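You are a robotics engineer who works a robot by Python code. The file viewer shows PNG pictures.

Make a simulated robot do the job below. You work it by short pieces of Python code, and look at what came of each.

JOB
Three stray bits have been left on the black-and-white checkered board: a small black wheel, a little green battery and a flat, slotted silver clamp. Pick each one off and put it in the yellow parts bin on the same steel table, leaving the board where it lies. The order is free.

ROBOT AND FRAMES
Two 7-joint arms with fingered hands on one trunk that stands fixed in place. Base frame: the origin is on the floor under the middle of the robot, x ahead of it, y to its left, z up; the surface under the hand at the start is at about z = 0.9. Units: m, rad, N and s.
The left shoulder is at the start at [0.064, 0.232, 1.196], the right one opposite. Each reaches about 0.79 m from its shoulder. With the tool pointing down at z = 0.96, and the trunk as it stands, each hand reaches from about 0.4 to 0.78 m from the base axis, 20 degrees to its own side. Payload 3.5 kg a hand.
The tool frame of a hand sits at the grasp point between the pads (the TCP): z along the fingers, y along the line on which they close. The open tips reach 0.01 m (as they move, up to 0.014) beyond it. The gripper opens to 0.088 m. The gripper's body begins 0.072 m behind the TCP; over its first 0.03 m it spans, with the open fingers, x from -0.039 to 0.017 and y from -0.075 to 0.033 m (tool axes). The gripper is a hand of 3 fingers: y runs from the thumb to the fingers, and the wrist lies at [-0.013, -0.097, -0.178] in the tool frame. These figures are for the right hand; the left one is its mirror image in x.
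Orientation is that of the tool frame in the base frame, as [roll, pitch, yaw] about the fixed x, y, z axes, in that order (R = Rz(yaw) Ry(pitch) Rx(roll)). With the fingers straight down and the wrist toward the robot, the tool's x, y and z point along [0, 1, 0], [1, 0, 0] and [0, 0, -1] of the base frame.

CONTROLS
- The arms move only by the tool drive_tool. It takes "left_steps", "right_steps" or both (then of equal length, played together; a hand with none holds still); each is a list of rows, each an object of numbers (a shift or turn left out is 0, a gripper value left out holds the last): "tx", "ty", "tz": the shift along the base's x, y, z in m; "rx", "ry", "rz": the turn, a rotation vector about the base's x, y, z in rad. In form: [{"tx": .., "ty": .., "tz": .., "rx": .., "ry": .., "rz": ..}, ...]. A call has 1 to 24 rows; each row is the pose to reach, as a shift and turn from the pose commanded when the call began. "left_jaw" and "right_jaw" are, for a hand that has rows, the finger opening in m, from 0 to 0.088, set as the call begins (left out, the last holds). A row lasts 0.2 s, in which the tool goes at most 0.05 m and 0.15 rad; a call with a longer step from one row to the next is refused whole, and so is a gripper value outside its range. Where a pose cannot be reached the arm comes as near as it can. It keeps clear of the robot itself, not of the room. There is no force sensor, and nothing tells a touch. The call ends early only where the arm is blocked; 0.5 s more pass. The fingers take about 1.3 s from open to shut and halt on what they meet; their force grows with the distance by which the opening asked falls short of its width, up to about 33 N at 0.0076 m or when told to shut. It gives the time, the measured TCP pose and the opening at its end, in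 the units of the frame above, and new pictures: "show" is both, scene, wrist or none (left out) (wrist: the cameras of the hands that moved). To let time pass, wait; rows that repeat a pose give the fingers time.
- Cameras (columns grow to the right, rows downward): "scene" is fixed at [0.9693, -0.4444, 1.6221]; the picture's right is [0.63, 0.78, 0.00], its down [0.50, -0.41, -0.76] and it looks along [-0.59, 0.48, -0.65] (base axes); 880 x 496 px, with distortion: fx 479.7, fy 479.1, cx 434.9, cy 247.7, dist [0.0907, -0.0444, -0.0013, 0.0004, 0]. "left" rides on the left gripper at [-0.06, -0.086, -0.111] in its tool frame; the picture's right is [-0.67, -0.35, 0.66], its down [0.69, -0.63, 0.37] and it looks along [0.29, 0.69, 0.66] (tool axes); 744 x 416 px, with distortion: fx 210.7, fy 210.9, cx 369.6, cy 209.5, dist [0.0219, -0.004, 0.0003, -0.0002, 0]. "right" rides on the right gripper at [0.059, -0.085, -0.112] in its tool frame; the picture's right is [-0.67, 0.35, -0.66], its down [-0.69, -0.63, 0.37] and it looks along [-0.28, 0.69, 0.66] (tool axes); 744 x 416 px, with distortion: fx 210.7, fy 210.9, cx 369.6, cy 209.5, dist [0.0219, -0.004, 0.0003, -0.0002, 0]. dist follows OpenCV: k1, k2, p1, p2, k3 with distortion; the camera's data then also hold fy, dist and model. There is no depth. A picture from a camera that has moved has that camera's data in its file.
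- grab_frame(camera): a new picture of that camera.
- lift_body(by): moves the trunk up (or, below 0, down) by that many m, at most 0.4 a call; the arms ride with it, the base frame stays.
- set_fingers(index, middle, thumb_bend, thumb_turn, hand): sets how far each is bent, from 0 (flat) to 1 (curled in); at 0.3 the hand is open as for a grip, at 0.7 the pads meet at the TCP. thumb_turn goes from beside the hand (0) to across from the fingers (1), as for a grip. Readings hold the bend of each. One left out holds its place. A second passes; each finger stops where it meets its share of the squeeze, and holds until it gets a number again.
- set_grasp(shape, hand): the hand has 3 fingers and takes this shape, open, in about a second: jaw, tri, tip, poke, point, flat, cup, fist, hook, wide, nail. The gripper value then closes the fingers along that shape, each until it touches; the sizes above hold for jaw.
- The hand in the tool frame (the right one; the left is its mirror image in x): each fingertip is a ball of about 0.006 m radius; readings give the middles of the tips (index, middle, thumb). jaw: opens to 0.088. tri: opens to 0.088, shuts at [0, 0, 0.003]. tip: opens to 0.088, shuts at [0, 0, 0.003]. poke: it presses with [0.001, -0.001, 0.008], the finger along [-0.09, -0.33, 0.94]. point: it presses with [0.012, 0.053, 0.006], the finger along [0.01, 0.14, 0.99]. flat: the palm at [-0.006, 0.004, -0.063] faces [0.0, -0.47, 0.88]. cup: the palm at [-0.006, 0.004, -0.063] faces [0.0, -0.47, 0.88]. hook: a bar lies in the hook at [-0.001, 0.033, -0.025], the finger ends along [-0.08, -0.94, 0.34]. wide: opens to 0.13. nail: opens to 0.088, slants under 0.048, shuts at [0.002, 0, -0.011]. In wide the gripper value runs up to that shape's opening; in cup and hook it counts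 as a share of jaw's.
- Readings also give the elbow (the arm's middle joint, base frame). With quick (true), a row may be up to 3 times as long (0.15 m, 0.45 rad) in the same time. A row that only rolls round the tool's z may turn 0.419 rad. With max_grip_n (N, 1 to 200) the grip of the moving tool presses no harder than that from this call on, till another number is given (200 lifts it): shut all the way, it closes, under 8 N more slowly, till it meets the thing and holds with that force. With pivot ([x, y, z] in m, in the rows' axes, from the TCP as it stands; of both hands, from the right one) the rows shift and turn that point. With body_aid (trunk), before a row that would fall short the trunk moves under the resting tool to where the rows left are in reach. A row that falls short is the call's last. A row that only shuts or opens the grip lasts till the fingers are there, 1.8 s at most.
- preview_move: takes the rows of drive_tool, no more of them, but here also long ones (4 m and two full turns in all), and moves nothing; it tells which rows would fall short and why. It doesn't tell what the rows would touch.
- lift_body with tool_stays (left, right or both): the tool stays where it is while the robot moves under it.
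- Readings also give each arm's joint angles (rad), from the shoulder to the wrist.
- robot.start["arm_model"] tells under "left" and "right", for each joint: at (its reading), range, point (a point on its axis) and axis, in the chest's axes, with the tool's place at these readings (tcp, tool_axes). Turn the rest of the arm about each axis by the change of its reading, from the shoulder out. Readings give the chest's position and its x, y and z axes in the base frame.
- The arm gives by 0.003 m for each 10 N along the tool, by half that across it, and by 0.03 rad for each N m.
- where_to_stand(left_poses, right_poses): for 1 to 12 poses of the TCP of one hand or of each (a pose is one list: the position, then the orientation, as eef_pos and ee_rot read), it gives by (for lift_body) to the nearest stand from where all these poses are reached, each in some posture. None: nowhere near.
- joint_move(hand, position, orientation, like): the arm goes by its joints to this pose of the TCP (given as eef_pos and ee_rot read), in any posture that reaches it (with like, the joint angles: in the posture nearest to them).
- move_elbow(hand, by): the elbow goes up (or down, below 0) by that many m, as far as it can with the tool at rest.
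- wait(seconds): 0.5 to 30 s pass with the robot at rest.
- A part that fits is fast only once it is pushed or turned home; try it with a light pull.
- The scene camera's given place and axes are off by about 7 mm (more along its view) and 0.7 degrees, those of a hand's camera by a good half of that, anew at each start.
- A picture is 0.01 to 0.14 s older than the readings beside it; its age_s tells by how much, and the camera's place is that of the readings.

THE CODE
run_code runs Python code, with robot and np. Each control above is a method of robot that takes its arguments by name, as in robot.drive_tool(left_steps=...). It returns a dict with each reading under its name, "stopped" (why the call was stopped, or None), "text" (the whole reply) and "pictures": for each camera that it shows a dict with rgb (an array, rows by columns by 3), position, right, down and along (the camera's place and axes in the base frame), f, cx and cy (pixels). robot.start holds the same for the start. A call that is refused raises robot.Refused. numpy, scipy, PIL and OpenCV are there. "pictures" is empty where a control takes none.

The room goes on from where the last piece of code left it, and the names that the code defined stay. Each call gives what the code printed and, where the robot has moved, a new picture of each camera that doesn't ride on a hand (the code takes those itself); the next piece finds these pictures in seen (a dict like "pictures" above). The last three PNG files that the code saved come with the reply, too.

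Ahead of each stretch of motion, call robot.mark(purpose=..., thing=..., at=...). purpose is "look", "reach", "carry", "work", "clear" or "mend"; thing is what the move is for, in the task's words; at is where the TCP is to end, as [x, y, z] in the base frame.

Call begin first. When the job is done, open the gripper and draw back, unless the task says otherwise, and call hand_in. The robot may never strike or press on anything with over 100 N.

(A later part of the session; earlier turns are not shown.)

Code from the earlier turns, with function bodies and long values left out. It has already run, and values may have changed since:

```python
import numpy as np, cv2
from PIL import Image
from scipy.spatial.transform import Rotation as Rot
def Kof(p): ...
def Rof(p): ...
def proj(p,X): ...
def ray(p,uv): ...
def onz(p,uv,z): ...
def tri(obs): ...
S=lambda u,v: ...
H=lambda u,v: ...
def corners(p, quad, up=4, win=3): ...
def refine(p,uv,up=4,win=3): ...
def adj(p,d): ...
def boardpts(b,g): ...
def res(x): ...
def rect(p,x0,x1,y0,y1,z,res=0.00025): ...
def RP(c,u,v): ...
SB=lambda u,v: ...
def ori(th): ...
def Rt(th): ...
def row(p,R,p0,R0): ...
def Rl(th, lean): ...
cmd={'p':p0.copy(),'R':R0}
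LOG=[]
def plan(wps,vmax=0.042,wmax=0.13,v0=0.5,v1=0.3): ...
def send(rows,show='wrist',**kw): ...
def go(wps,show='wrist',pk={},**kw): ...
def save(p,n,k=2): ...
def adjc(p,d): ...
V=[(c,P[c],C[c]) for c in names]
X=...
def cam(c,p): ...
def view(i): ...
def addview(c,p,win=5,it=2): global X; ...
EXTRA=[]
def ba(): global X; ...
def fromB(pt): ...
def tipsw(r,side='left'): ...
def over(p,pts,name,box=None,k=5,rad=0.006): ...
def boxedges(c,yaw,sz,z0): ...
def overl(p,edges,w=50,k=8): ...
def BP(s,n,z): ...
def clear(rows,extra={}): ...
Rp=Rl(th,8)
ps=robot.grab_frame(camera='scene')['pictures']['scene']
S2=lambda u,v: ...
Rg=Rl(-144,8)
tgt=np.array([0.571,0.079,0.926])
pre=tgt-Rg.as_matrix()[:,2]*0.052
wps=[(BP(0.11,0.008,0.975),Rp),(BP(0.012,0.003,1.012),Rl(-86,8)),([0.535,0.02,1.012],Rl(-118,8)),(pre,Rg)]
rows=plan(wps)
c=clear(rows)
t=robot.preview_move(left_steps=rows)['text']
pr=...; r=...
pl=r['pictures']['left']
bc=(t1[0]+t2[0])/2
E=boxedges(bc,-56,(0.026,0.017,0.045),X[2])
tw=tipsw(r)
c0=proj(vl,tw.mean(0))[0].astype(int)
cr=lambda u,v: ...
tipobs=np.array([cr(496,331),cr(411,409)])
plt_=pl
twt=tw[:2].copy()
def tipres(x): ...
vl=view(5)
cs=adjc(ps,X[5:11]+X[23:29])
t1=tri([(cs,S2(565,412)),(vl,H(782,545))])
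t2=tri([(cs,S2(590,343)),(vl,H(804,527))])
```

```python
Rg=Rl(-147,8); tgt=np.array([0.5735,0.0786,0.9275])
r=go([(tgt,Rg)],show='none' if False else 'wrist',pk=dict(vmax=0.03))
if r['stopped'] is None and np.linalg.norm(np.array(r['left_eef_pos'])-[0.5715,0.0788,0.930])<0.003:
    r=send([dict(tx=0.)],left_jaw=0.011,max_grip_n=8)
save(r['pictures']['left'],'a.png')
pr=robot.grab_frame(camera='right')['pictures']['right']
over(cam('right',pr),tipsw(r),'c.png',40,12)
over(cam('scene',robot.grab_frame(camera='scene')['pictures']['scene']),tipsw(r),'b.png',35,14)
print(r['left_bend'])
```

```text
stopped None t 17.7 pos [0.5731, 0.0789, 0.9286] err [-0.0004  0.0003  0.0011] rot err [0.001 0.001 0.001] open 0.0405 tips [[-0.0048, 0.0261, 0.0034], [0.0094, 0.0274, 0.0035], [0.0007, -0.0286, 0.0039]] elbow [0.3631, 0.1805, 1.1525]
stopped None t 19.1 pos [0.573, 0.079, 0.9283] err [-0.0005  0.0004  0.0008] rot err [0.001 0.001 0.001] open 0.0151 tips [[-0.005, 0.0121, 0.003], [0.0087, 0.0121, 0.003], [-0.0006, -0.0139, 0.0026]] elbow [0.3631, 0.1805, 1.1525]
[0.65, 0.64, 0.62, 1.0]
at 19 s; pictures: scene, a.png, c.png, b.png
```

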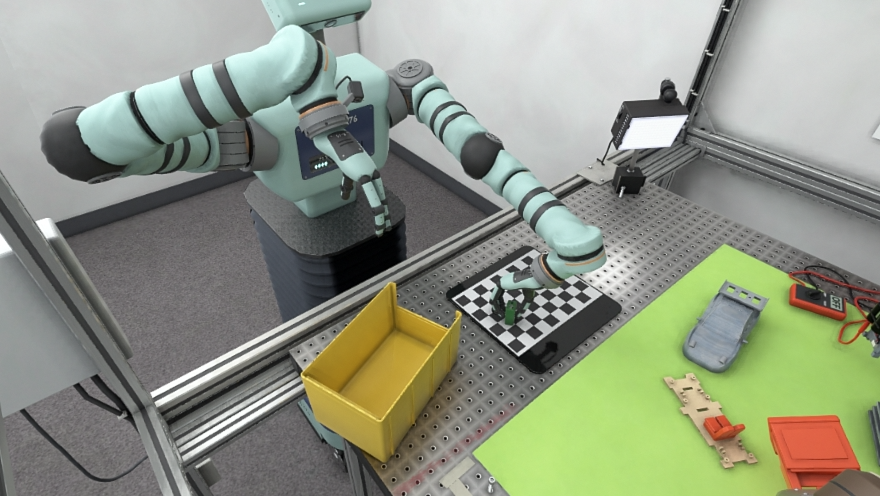

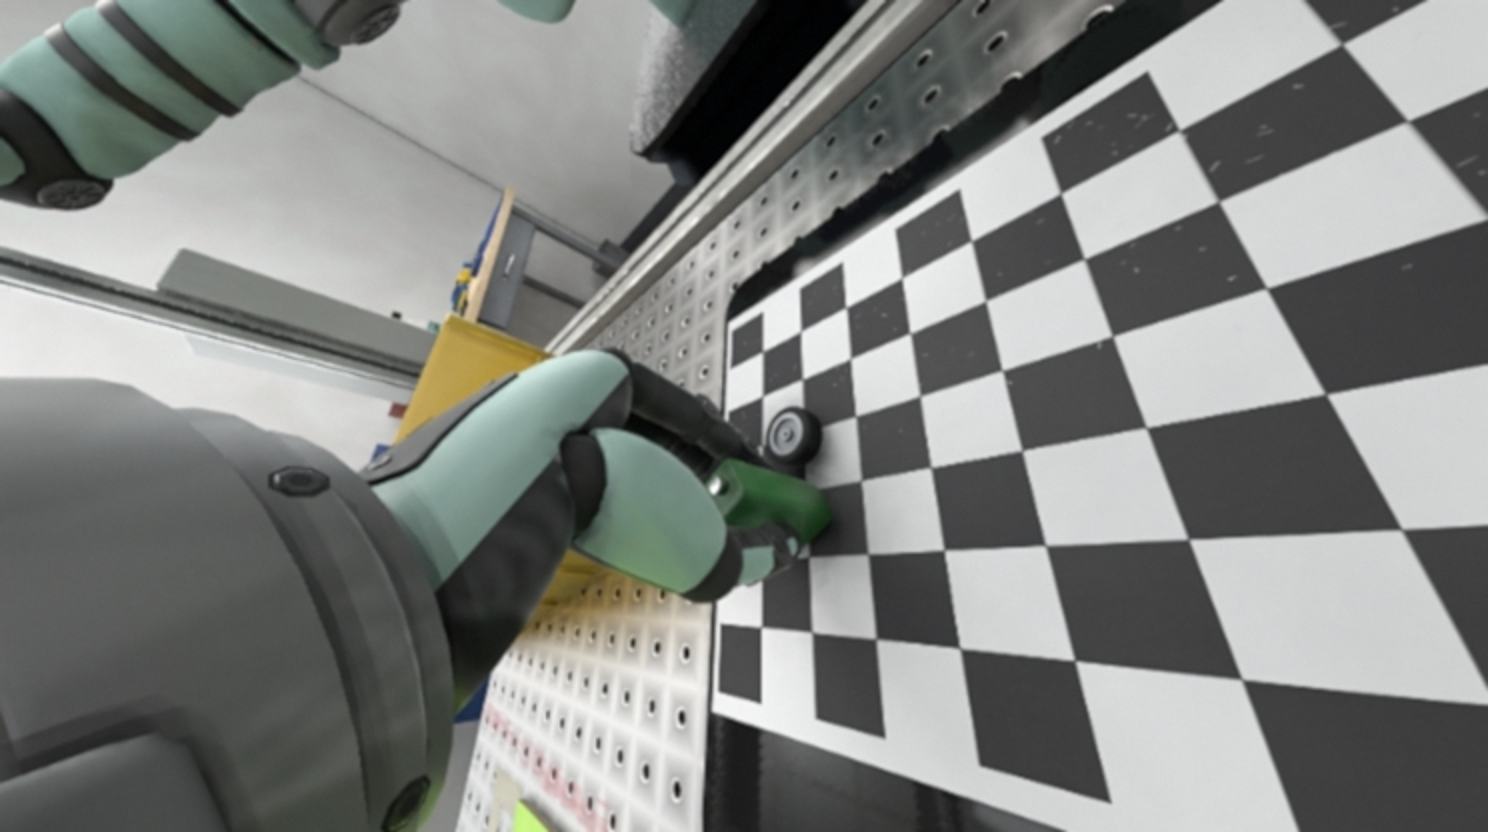

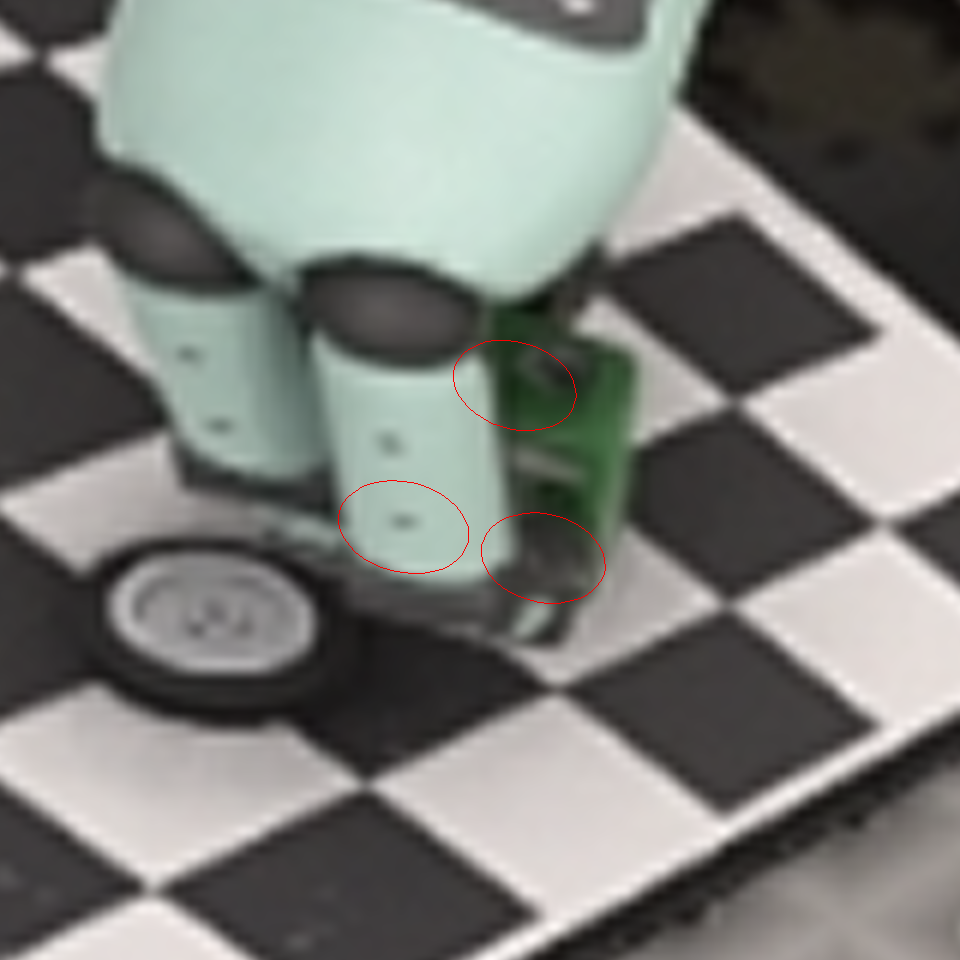

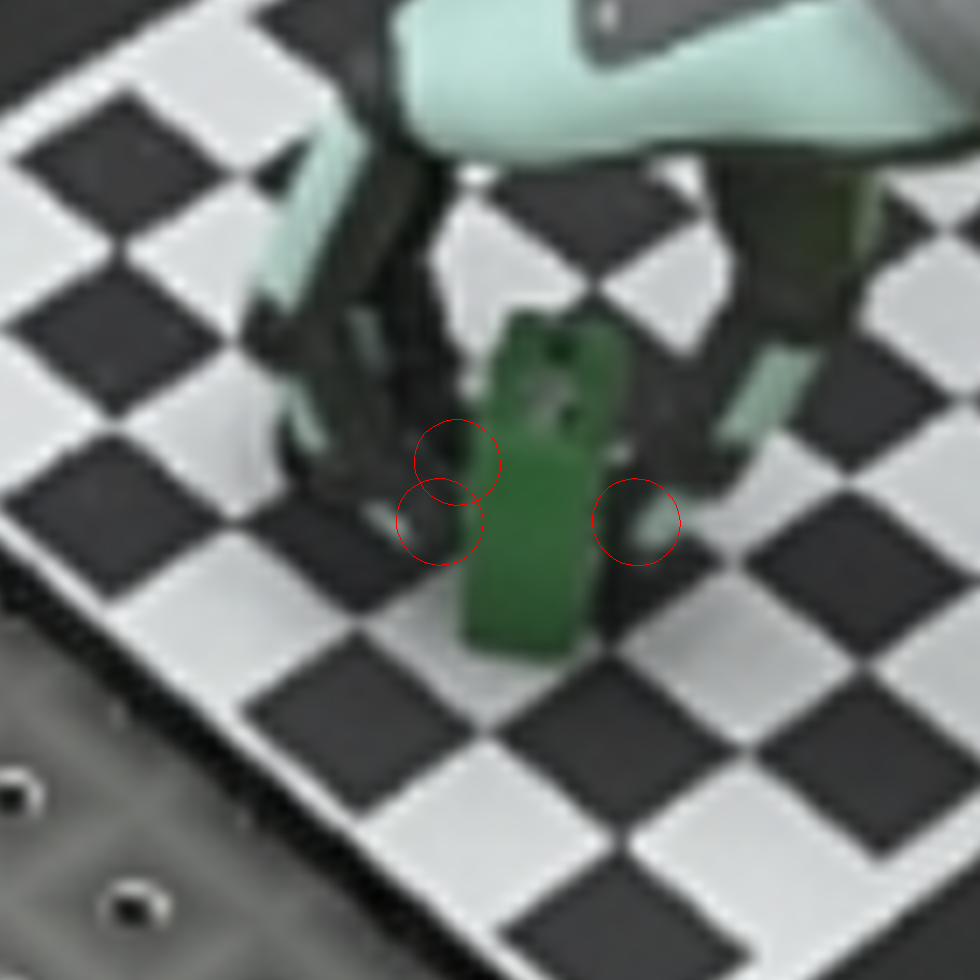

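```python
held0=r['pictures']['left']
robot.mark(purpose='carry',thing='little green battery',at=[float(v) for v in BP(0.13,0.011,0.929)])
r=send([dict(tz=z) for z in (0.006,0.016,0.03,0.04)])
def pair(a,b,name,box=(330,200,450,310),k=7):
    f=lambda p:cv2.resize(p['rgb'][box[1]:box[3],box[0]:box[2]],None,fx=k,fy=k,interpolation=cv2.INTER_CUBIC)
    Image.fromarray(np.hstack([f(a),f(b)])).save(name)
pair(held0,r['pictures']['left'],'a.png')
over(cam('scene',robot.grab_frame(camera='scene')['pictures']['scene']),tipsw(r),'b.png',35,14)
print(r['left_bend'])
```

```text
stopped None t 20.3 pos [0.5698, 0.0797, 0.9695] err [-0.0037  0.0011  0.002 ] rot err [0.001 0.001 0.003] open 0.015 tips [[-0.005, 0.0121, 0.003], [0.0087, 0.0121, 0.003], [-0.0006, -0.0139, 0.0026]] elbow [0.3627, 0.2252, 1.1469]
[0.65, 0.64, 0.62, 1.0]
at 20 s; pictures: scene, a.png, b.png
```

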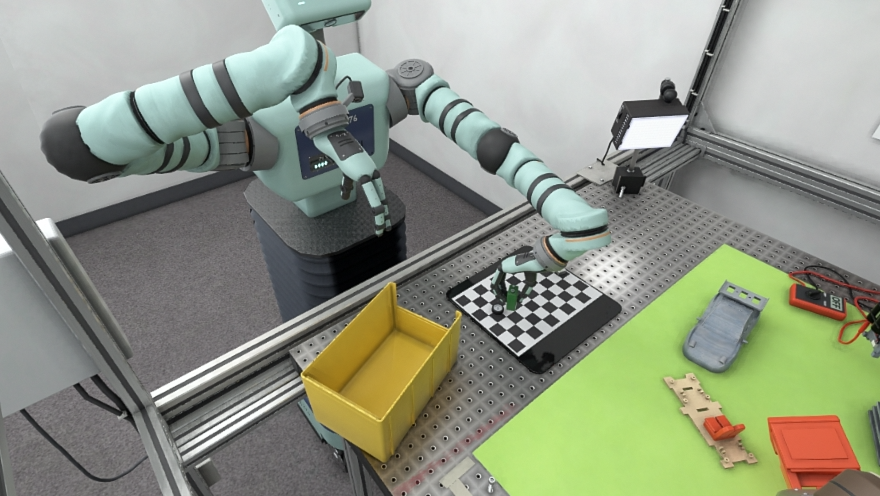

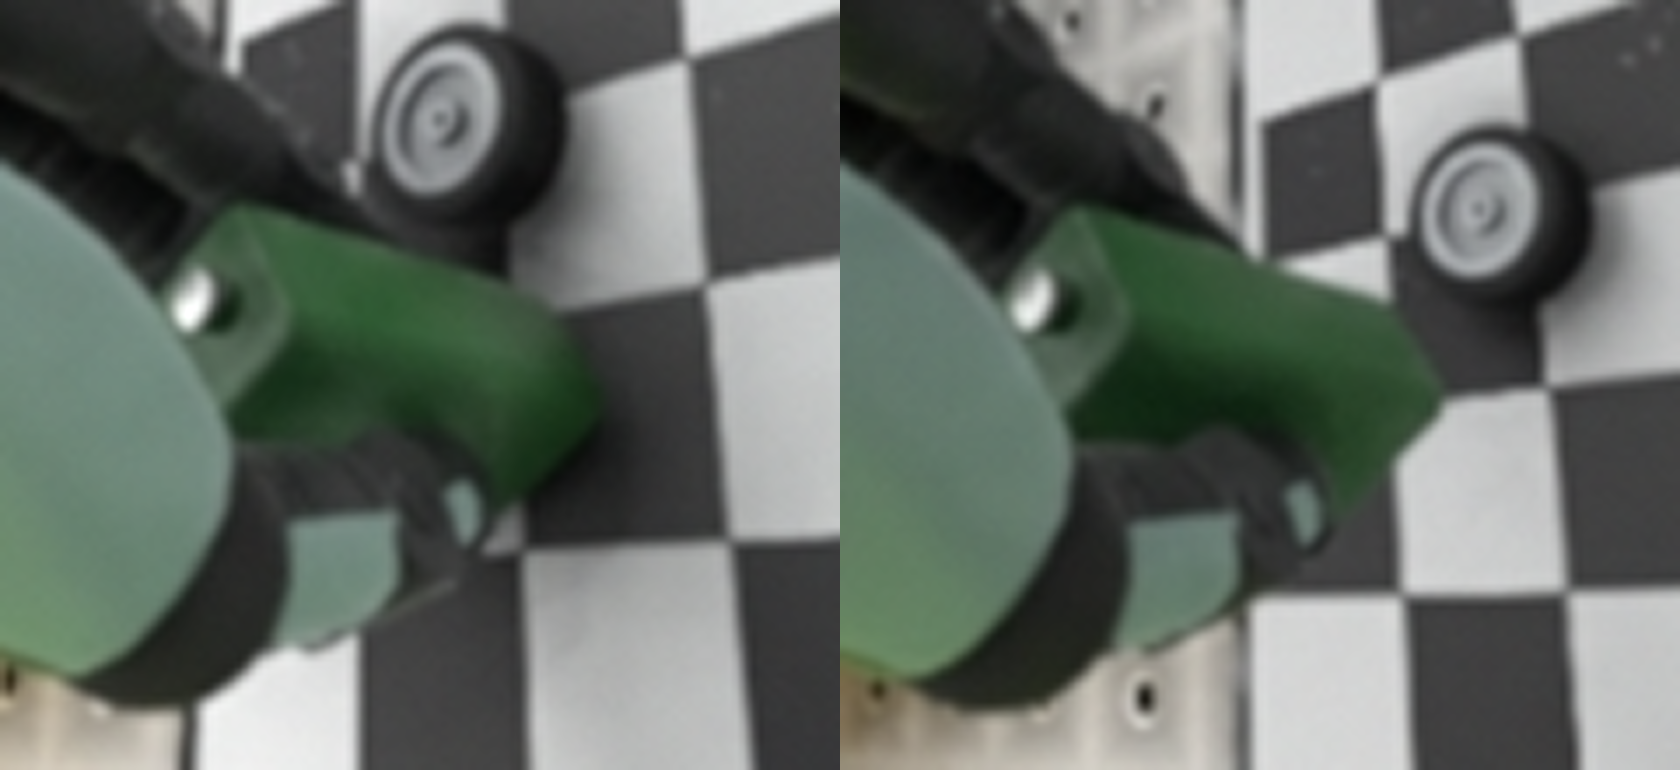

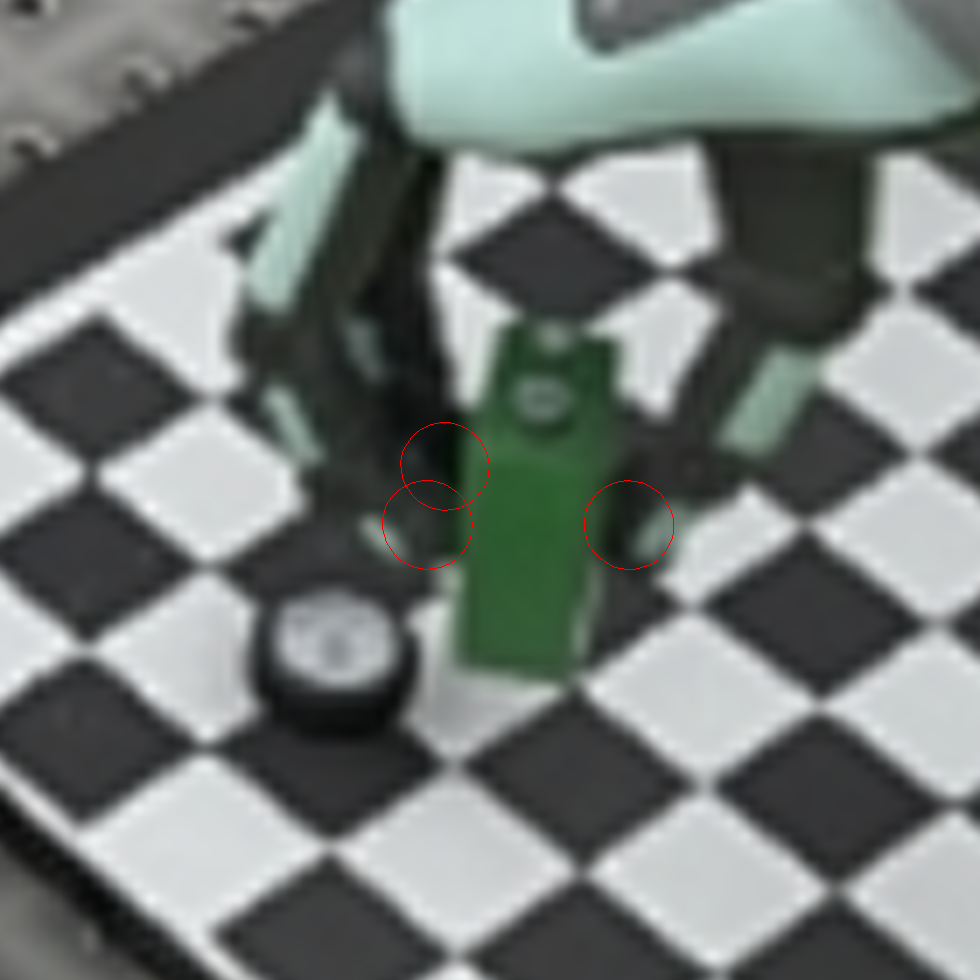

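```python
vb=cam('left',LOG[2]['pictures']['left']); s_,l_,r_=view(0),view(1),view(2)
print('floor back-near',tri([(vb,H(788,291)),(view(3),H(672,194))]))
print('floor back-far',tri([(l_,H(1230,108)),(r_,H(668,513))]), proj(vb,[0.642,-0.27,0.909])*2)
print('floor front-near',onz(s_,SB(525,293),0.905),onz(s_,SB(525,293),0.91))
fp=tri([(s_,SB(848,212)),(r_,H(510,379)),(view(3),H(616,207))]); npst=tri([(s_,SB(508,64)),(r_,H(397,573)),(view(3),H(687,10))]); bf=tri([(s_,SB(455,755)),(r_,H(735,483)),(view(3),H(542,254))]); bn=tri([(s_,SB(60,522)),(view(3),H(587,127)),(vb,H(580,127))])
for a in (fp,npst,bf,bn): print(a)
F0=(fp[0]+npst[0])/2; Bk=(bf[0]+bn[0])/2; ub=Bk-F0; ub[2]=0; Lb=np.linalg.norm(ub); ub/=Lb; nb=np.array([-ub[1],ub[0],0])
batt={'item':([[x,y,0.025] for x in(-0.018,0.012) for y in(-0.012,0.008)],0)}
for th,lean,s,n in [(-82,8,0.13,0.011),(-82,5,0.125,0.008),(-84,6,0.125,0.008),(-80,4,0.125,0.008)]:
    Rp=Rl(th,lean)
    wps=[([0.535,0.01,1.018],Rl(-112,8)),(BP(0.012,0.0,1.022),Rl(-90,lean)),(BP(s-0.02,n,0.97),Rp),(BP(s,n,0.928),Rp)]
    rows=plan(wps,vmax=0.036,wmax=0.12,v0=0.4,v1=0.2); c=clear(rows,batt); t=robot.preview_move(left_steps=rows)['text']; print(th,lean,s,n,len(rows),c,t.split('\n')[0][:120])
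```

```text
floor back-near (array([ 0.51856029, -0.31127207,  0.91225474]), [array([-1.7,  0.3]), array([ 0.7, -0.3])])
floor back-far (array([ 0.64211044, -0.26962326,  0.91321617]), [array([-0.3, -0.1]), array([-0.1,  0.2])]) [[672.46018246 488.65443695]]
floor front-near [[ 0.44632888 -0.10917146  0.905     ]] [[ 0.44995847 -0.11149226  0.91      ]]
(array([ 0.57243826, -0.05998851,  1.02529835]), [array([-0.7, -0.3]), array([-1.7,  0.7]), array([-1.6,  1.9])])
(array([ 0.4392282 , -0.10633836,  1.0230695 ]), [array([-0.7, -0.3]), array([ 1.5, -1.7]), array([ 1. , -0.4])])
(array([ 0.65344895, -0.27458529,  1.02311819]), [array([-0.1,  0.5]), array([-1. ,  0.6]), array([-1.2,  0. ])])
(array([ 0.51497558, -0.32164336,  1.02259788]), [array([-0.3, -0.3]), array([-0.3, -0.2]), array([1.1, 1.7])])
-82 8 0.13 0.011 16 {'cam': 0.008, 'flange': 0.018, 'wrist': 0.034, 'body': 0.011, 'fing': 0.025, 'item': 0.022, 'wrist-to-right tips': np.float64(0.113)} every row is in reach
-82 5 0.125 0.008 16 {'cam': 0.012, 'flange': 0.015, 'wrist': 0.032, 'body': 0.01, 'fing': 0.027, 'item': 0.022, 'wrist-to-right tips': np.float64(0.117)} every row is in reach
-84 6 0.125 0.008 16 {'cam': 0.012, 'flange': 0.015, 'wrist': 0.031, 'body': 0.009, 'fing': 0.026, 'item': 0.022, 'wrist-to-right tips': np.float64(0.117)} every row is in reach
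-80 4 0.125 0.008 16 {'cam': 0.011, 'flange': 0.015, 'wrist': 0.032, 'body': 0.011, 'fing': 0.028, 'item': 0.022, 'wrist-to-right tips': np.float64(0.117)} every row is in reach
at 20 s; pictures: scene
```

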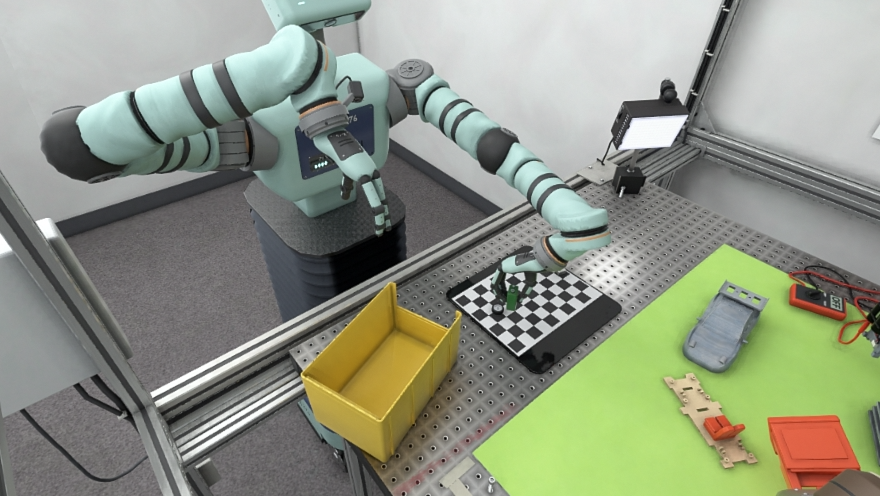

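```python
th,lean,s,n=-82,6,0.127,0.009
Rp=Rl(th,lean)
wps=[([0.535,0.01,1.018],Rl(-112,8)),(BP(0.012,0.0,1.022),Rl(-90,lean)),(BP(s-0.02,n,0.972),Rp),(BP(s,n,0.933),Rp)]
rows=plan(wps,vmax=0.036,wmax=0.12,v0=0.4,v1=0.2); c=clear(rows,batt); t=robot.preview_move(left_steps=rows)['text']; print(len(rows),c,t)
if t.startswith('every') and min(c.values())>=0.009:
    r=send(rows)
    pair(held0,r['pictures']['left'],'a.png')
    save(r['pictures']['left'],'b.png')
    pr=robot.grab_frame(camera='right')['pictures']['right']; Image.fromarray(pr['rgb'][180:330,180:380]).resize((1200,900),Image.BICUBIC).save('c.png')
```

```text
16 {'cam': 0.013, 'flange': 0.019, 'wrist': 0.037, 'body': 0.011, 'fing': 0.026, 'item': 0.022, 'wrist-to-right tips': np.float64(0.114)} every row is in reach
left fingertips at the last pose, as now bent (base frame): [[0.553, -0.211, 0.931], [0.567, -0.209, 0.933], [0.555, -0.185, 0.933]]
stopped None t 24.4 pos [0.5556, -0.1987, 0.9341] err [-0.0022  0.0007  0.0011] rot err [-0.004  0.    -0.   ] open 0.0138 tips [[-0.0056, 0.0102, 0.0032], [0.0087, 0.0121, 0.003], [0.0004, -0.0142, 0.0026]] elbow [0.3335, 0.103, 1.1305]
at 24 s; pictures: scene, a.png, b.png, c.png
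```

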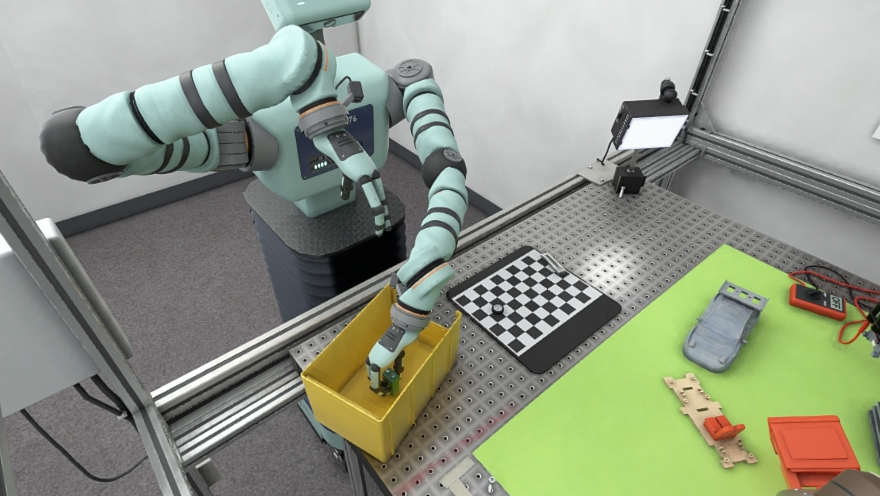

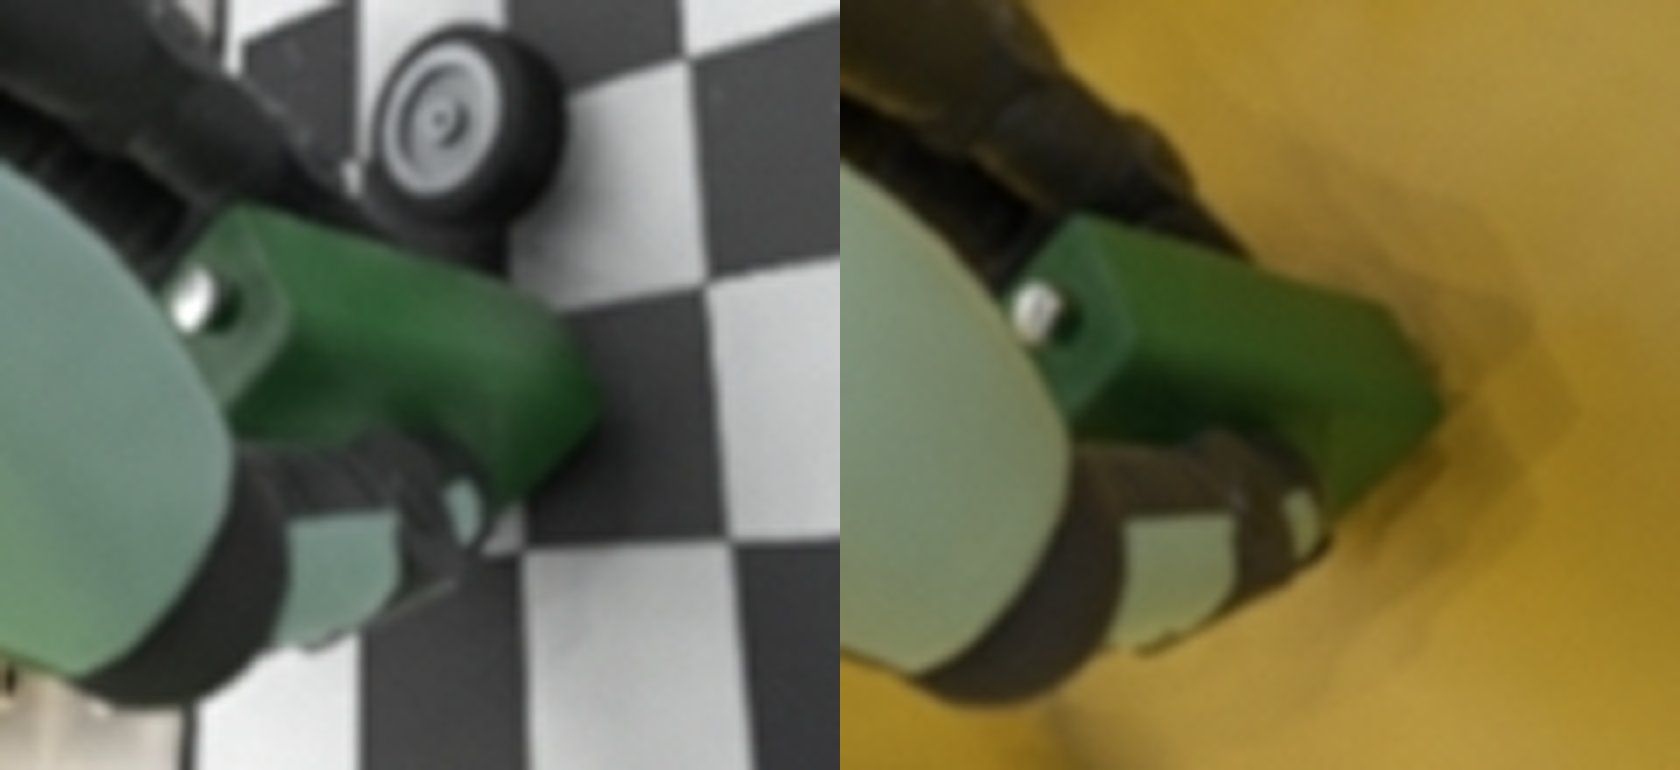

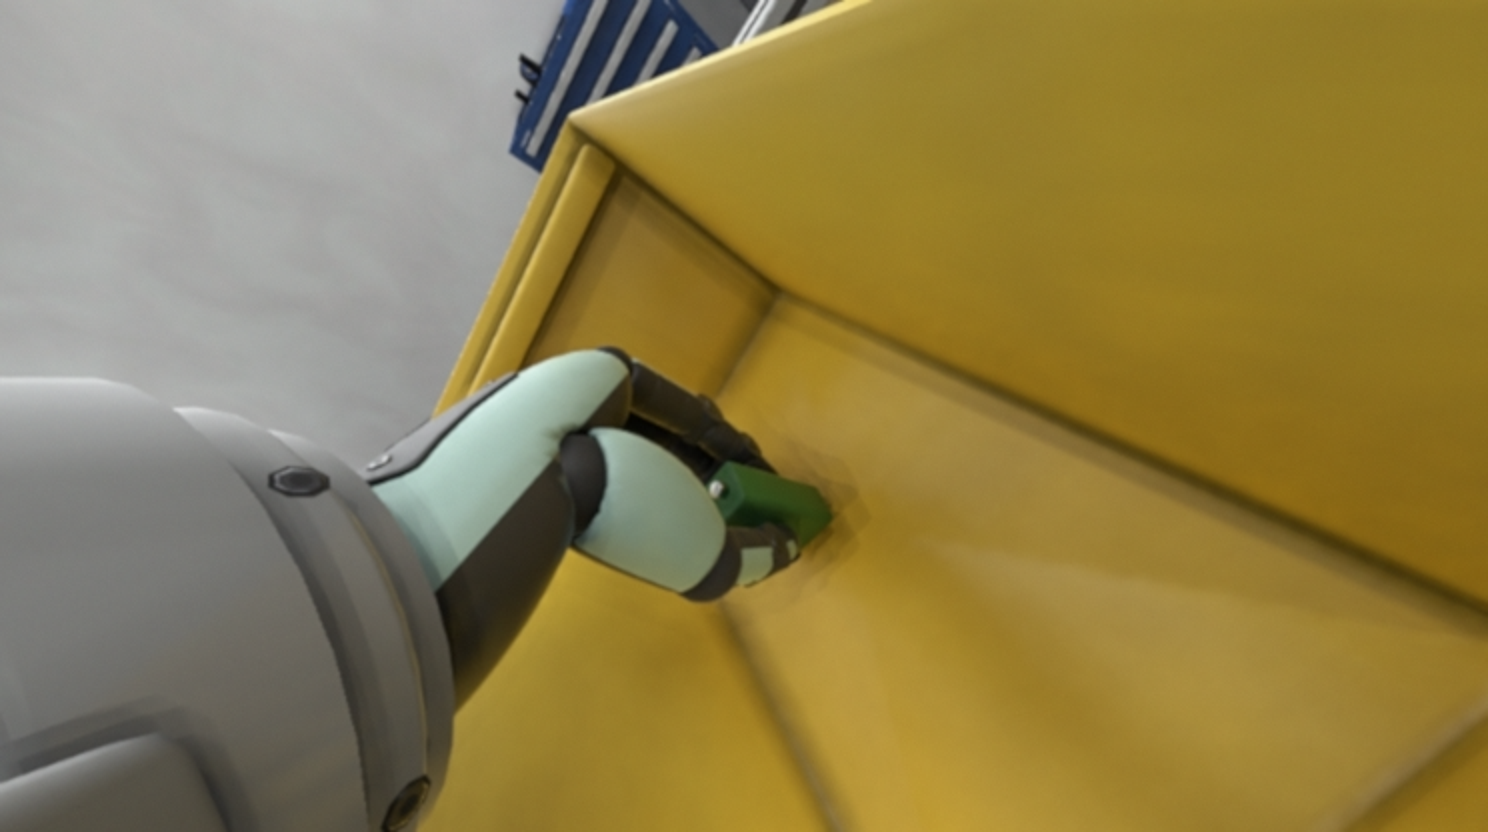

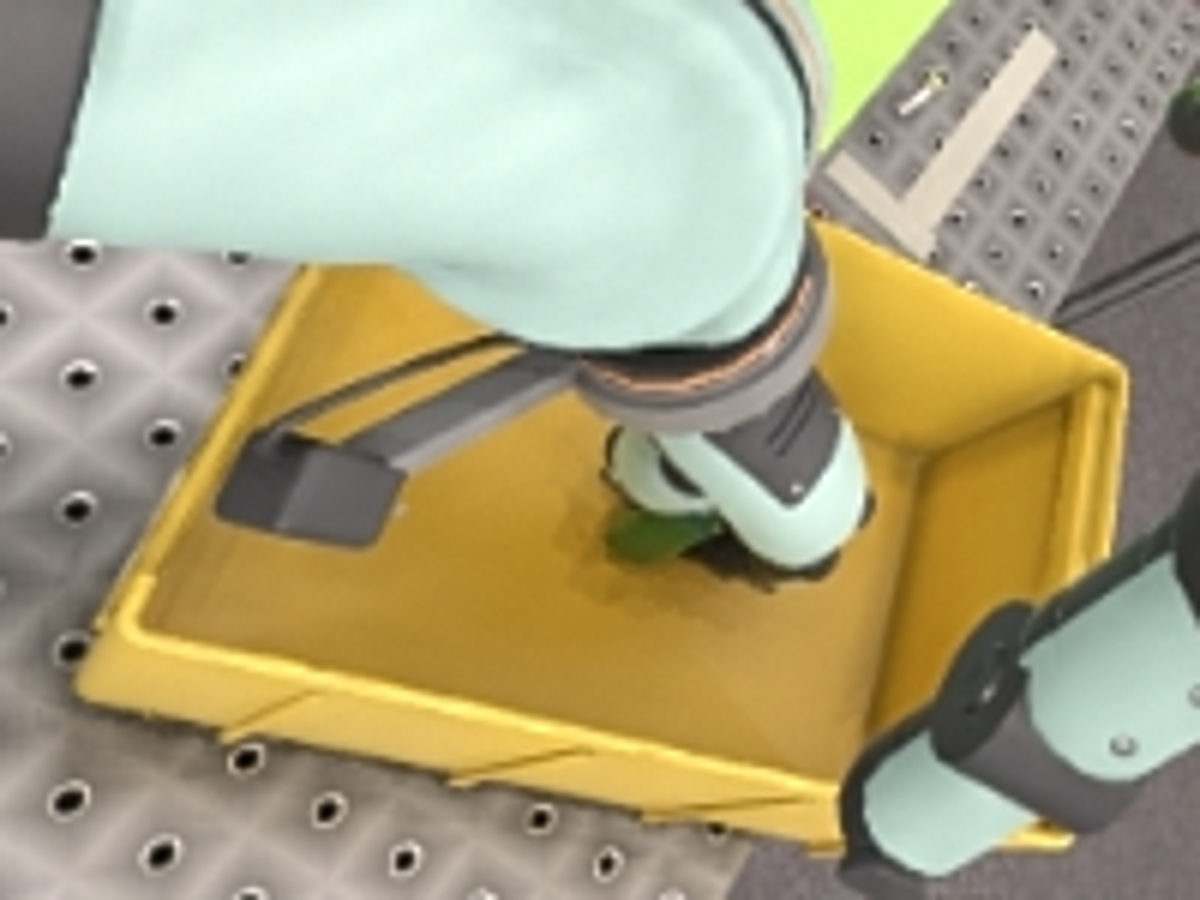

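```python
r=send([dict(tz=-0.003),dict(tz=-0.0045)]); h1=r['pictures']['left']
robot.mark(purpose='clear',thing='little green battery',at=[float(v) for v in BP(0.012,0.0,1.015)])
r=send([dict(tz=0.)],left_jaw=0.04)
pair(h1,r['pictures']['left'],'a.png')
```

```text
stopped None t 25.2 pos [0.5561, -0.1983, 0.9306] err [-0.0017  0.0011  0.0021] rot err [-0.003 -0.002 -0.   ] open 0.0139 tips [[-0.0056, 0.0102, 0.0032], [0.0087, 0.0121, 0.003], [0.0004, -0.0152, 0.0023]] elbow [0.3331, 0.1029, 1.1314]
stopped None t 26.7 pos [0.556, -0.1983, 0.9306] err [-0.0018  0.0011  0.0021] rot err [-0.004  0.    -0.   ] open 0.0387 tips [[-0.0061, 0.0263, 0.0044], [0.0084, 0.0264, 0.0025], [0.0001, -0.0274, 0.002]] elbow [0.3331, 0.1029, 1.1314]
at 27 s; pictures: scene, a.png
```

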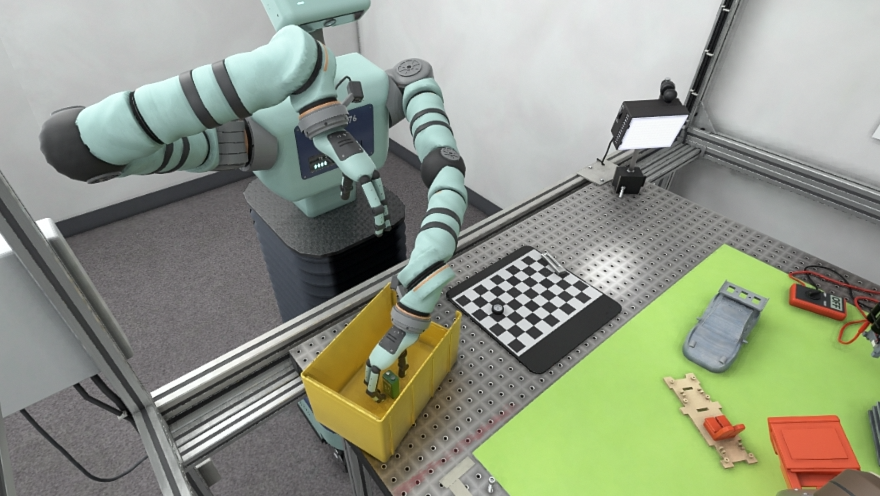

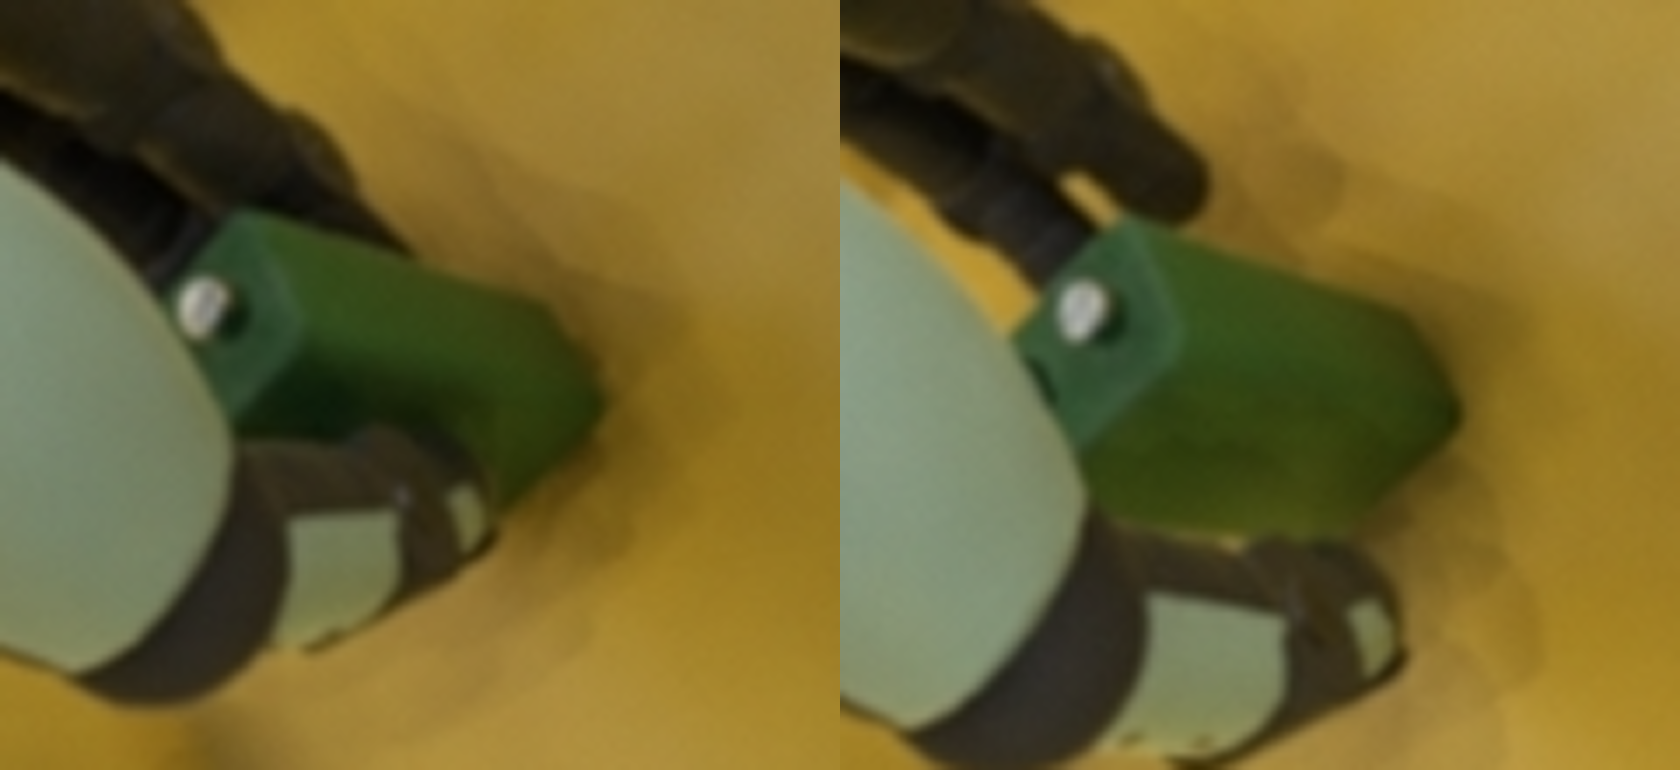

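```python
Rw=Rt(-88); wc=np.array([0.540,0.0803,0.916])
wps=[(BP(0.126,0.008,0.972),Rp),(BP(0.03,0.0,1.008),Rl(-86,3)),([0.515,-0.02,1.005],Rl(-88,1)),([wc[0],wc[1],0.955],Rw)]
rows=plan(wps,v0=0.4); c=clear(rows,{'tips':([[0,0.027,0.003],[0,-0.027,0.003]],0.007)}); t=robot.preview_move(left_steps=rows)['text']; print(len(rows),c,t)
for l in rows: q=cmd['p']+[l['tx'],l['ty'],l['tz']]; print(((q-F0)@ub).round(3),q[2].round(3),end=' | ')
if t.startswith('every') and min(c.values())>=0.009:
    robot.mark(purpose='reach',thing='small black wheel',at=[0.540,0.080,0.912])
    r=send(rows)
    r=robot.set_grasp(shape='nail',hand='left'); print(r['text'])
    pl=robot.grab_frame(camera='left')['pictures']['left']; save(pl,'a.png')
```

```text
11 {'cam': 0.012, 'flange': 0.019, 'wrist': 0.037, 'body': 0.011, 'fing': 0.017, 'tips': 0.026, 'wrist-to-right tips': np.float64(0.101)} every row is in reach
left fingertips at the last pose, as now bent (base frame): [[0.533, 0.055, 0.953], [0.548, 0.056, 0.954], [0.537, 0.108, 0.954]]
0.127 0.945 | 0.125 0.975 | 0.093 0.996 | 0.054 1.006 | 0.015 1.008 | -0.023 1.007 | -0.06 1.005 | -0.094 0.993 | -0.12 0.976 | -0.135 0.962 | -0.142 0.955 | stopped None t 30.0 pos [0.5387, 0.082, 0.9562] err [-0.0013  0.0017  0.0012] rot err [-0.003 -0.002  0.005] open 0.0388 tips [[-0.0061, 0.0263, 0.0044], [0.0084, 0.0264, 0.0025], [0.0001, -0.0274, 0.002]] elbow [0.3277, 0.3714, 1.1199]
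t: 30.9
left_eef_pos: [0.5385, 0.0817, 0.9557]
left_ee_rot: [3.139, -0.002, 0.04]
left_opening: 0.0788
left_shape: nail
left_bend: [0.31, 0.91, 0.33, 0.98]
left_fingertips: [[-0.001, 0.0484, 0.0017], [0.0083, -0.004, -0.0378], [-0.0004, -0.0491, 0.0016]]
left_joint angles: [1.262, 0.778, -0.977, 1.407, 2.164, -1.381, -0.393]
left_elbow: [0.3277, 0.3714, 1.1199]
right_eef_pos: [0.4779, -0.1673, 1.2332]
right_ee_rot: [-3.137, 0.001, 1.571]
right_opening: 0.0879
right_shape: jaw
right_bend: [0.3, 0.3, 0.3, 0.97]
right_fingertips: [[0.0048, 0.0488, 0.0019], [-0.0086, 0.05, 0.0019], [0.0004, -0.0502, 0.001]]
right_joint angles: [1.995, 1.258, -1.182, 1.922, -2.203, 1.887, -2.615]
right_elbow: [0.2534, -0.4297, 1.3268]
trunk travel left (down, up): [-0.25, 0.205]
chest position: [0.0083, -0.0006, 1.1731]
chest axes: [[0.9933, 0.0, -0.1156], [0.0, 1.0, 0.0002], [0.1156, -0.0002, 0.9933]]
at 31 s; pictures: scene, a.png
```

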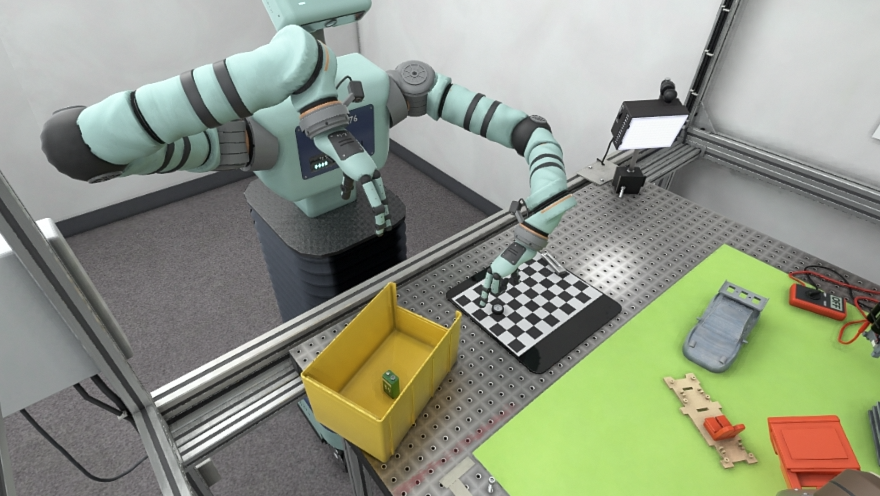

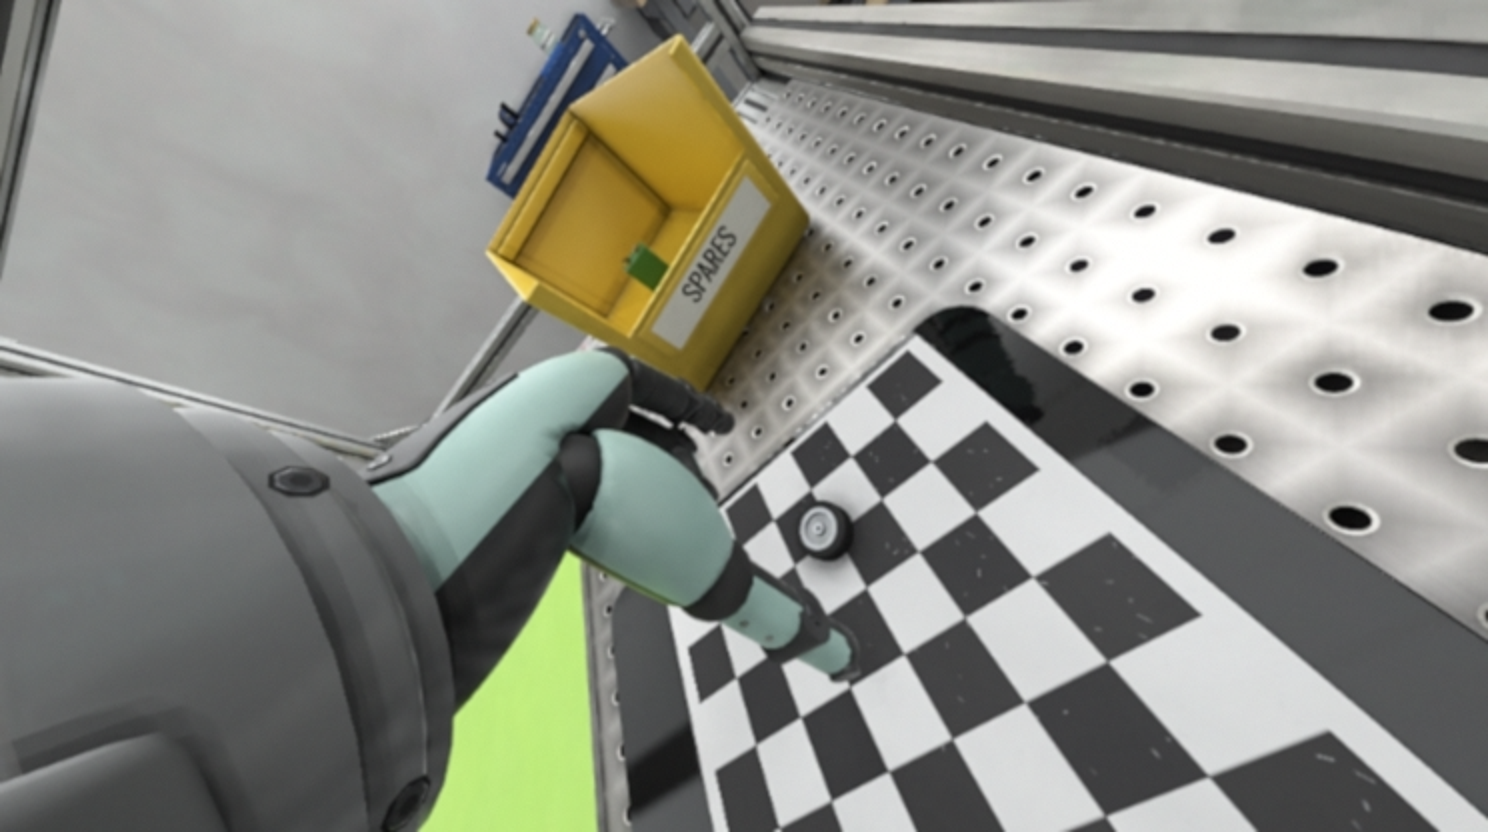

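```python
addview('left',pl,6); ba(); vl=view(6)
cs=adjc(ps,X[5:11]+X[23:29])
W=tri([(cs,S2(368,443)),(view(5),H(850,477)),(view(2),RP('right',817,596)[1]),(view(4),H(828,240)),(vl,H(818,527))]); print(W)
wc=W[0]
def circ(c,rad,z,n=24): 
    t=np.linspace(0,2*np.pi,n+1); q=np.c_[c[0]+rad*np.cos(t),c[1]+rad*np.sin(t),np.full(n+1,z)]; return list(zip(q[:-1],q[1:]))
E=circ(wc,0.0125,X[2]+0.001)+circ(wc,0.0125,X[2]+0.009)
Image.fromarray(np.hstack([overl(vl,E,25,16),overl(view(4),E,25,16)])).save('a.png')
r=go([([wc[0]+0.0005,wc[1]-0.001,0.928],Rw)],pk=dict(vmax=0.012),left_jaw=0.036,max_grip_n=5)
print(tipsw(r))
over(cam('left',r['pictures']['left']),tipsw(r)[[0,2]],'b.png',60,8)
```

```text
corners 30 24 pred err [-0.26397403 -0.5572503 ]
board [0.54976 0.15693 0.90593 0.00115 0.02497] sd [4.90e-04 5.60e-04 7.80e-04 2.92e-03 5.00e-05] rms 0.47
[[ 0.0012 -0.004  -0.0083  0.006   0.0084 -0.0007]
 [-0.0047 -0.0026  0.0005  0.0022  0.0046 -0.0062]
 [ 0.0004  0.0031  0.001   0.0089  0.0005  0.0018]
 [ 0.     -0.     -0.      0.0002  0.0002 -0.    ]
 [ 0.     -0.0002 -0.      0.0022  0.0004 -0.0002]
 [ 0.      0.      0.      0.0004  0.      0.0002]
 [-0.0001 -0.0008  0.0003 -0.0007 -0.001  -0.0013]
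 [-0.0003  0.0005 -0.0003 -0.0004  0.0011 -0.0006]
 [ 0.0003 -0.0003 -0.0001  0.0014  0.0007  0.0004]
 [ 0.0003  0.0002  0.0001 -0.0004 -0.0003  0.0013]]
(array([0.53994998, 0.07986781, 0.91449794]), [array([0. , 0.2]), array([-0.6,  0. ]), array([-0.2,  0.1]), array([-0.3, -0.4]), array([0.5, 1. ])])
stopped None t 32.5 pos [0.5393, 0.0794, 0.9291] err [-0.0011  0.0005  0.0011] rot err [-0.003 -0.002  0.005] open 0.0364 tips [[-0.0015, 0.0231, -0.0105], [0.008, -0.0031, -0.0411], [0.0, -0.0255, -0.0113]] elbow [0.3264, 0.3643, 1.1026]
[[0.53870276 0.05628493 0.93965683]
 [0.54708324 0.08292061 0.97020774]
 [0.53825665 0.10490789 0.94033383]]
at 32 s; pictures: scene, a.png, b.png
```

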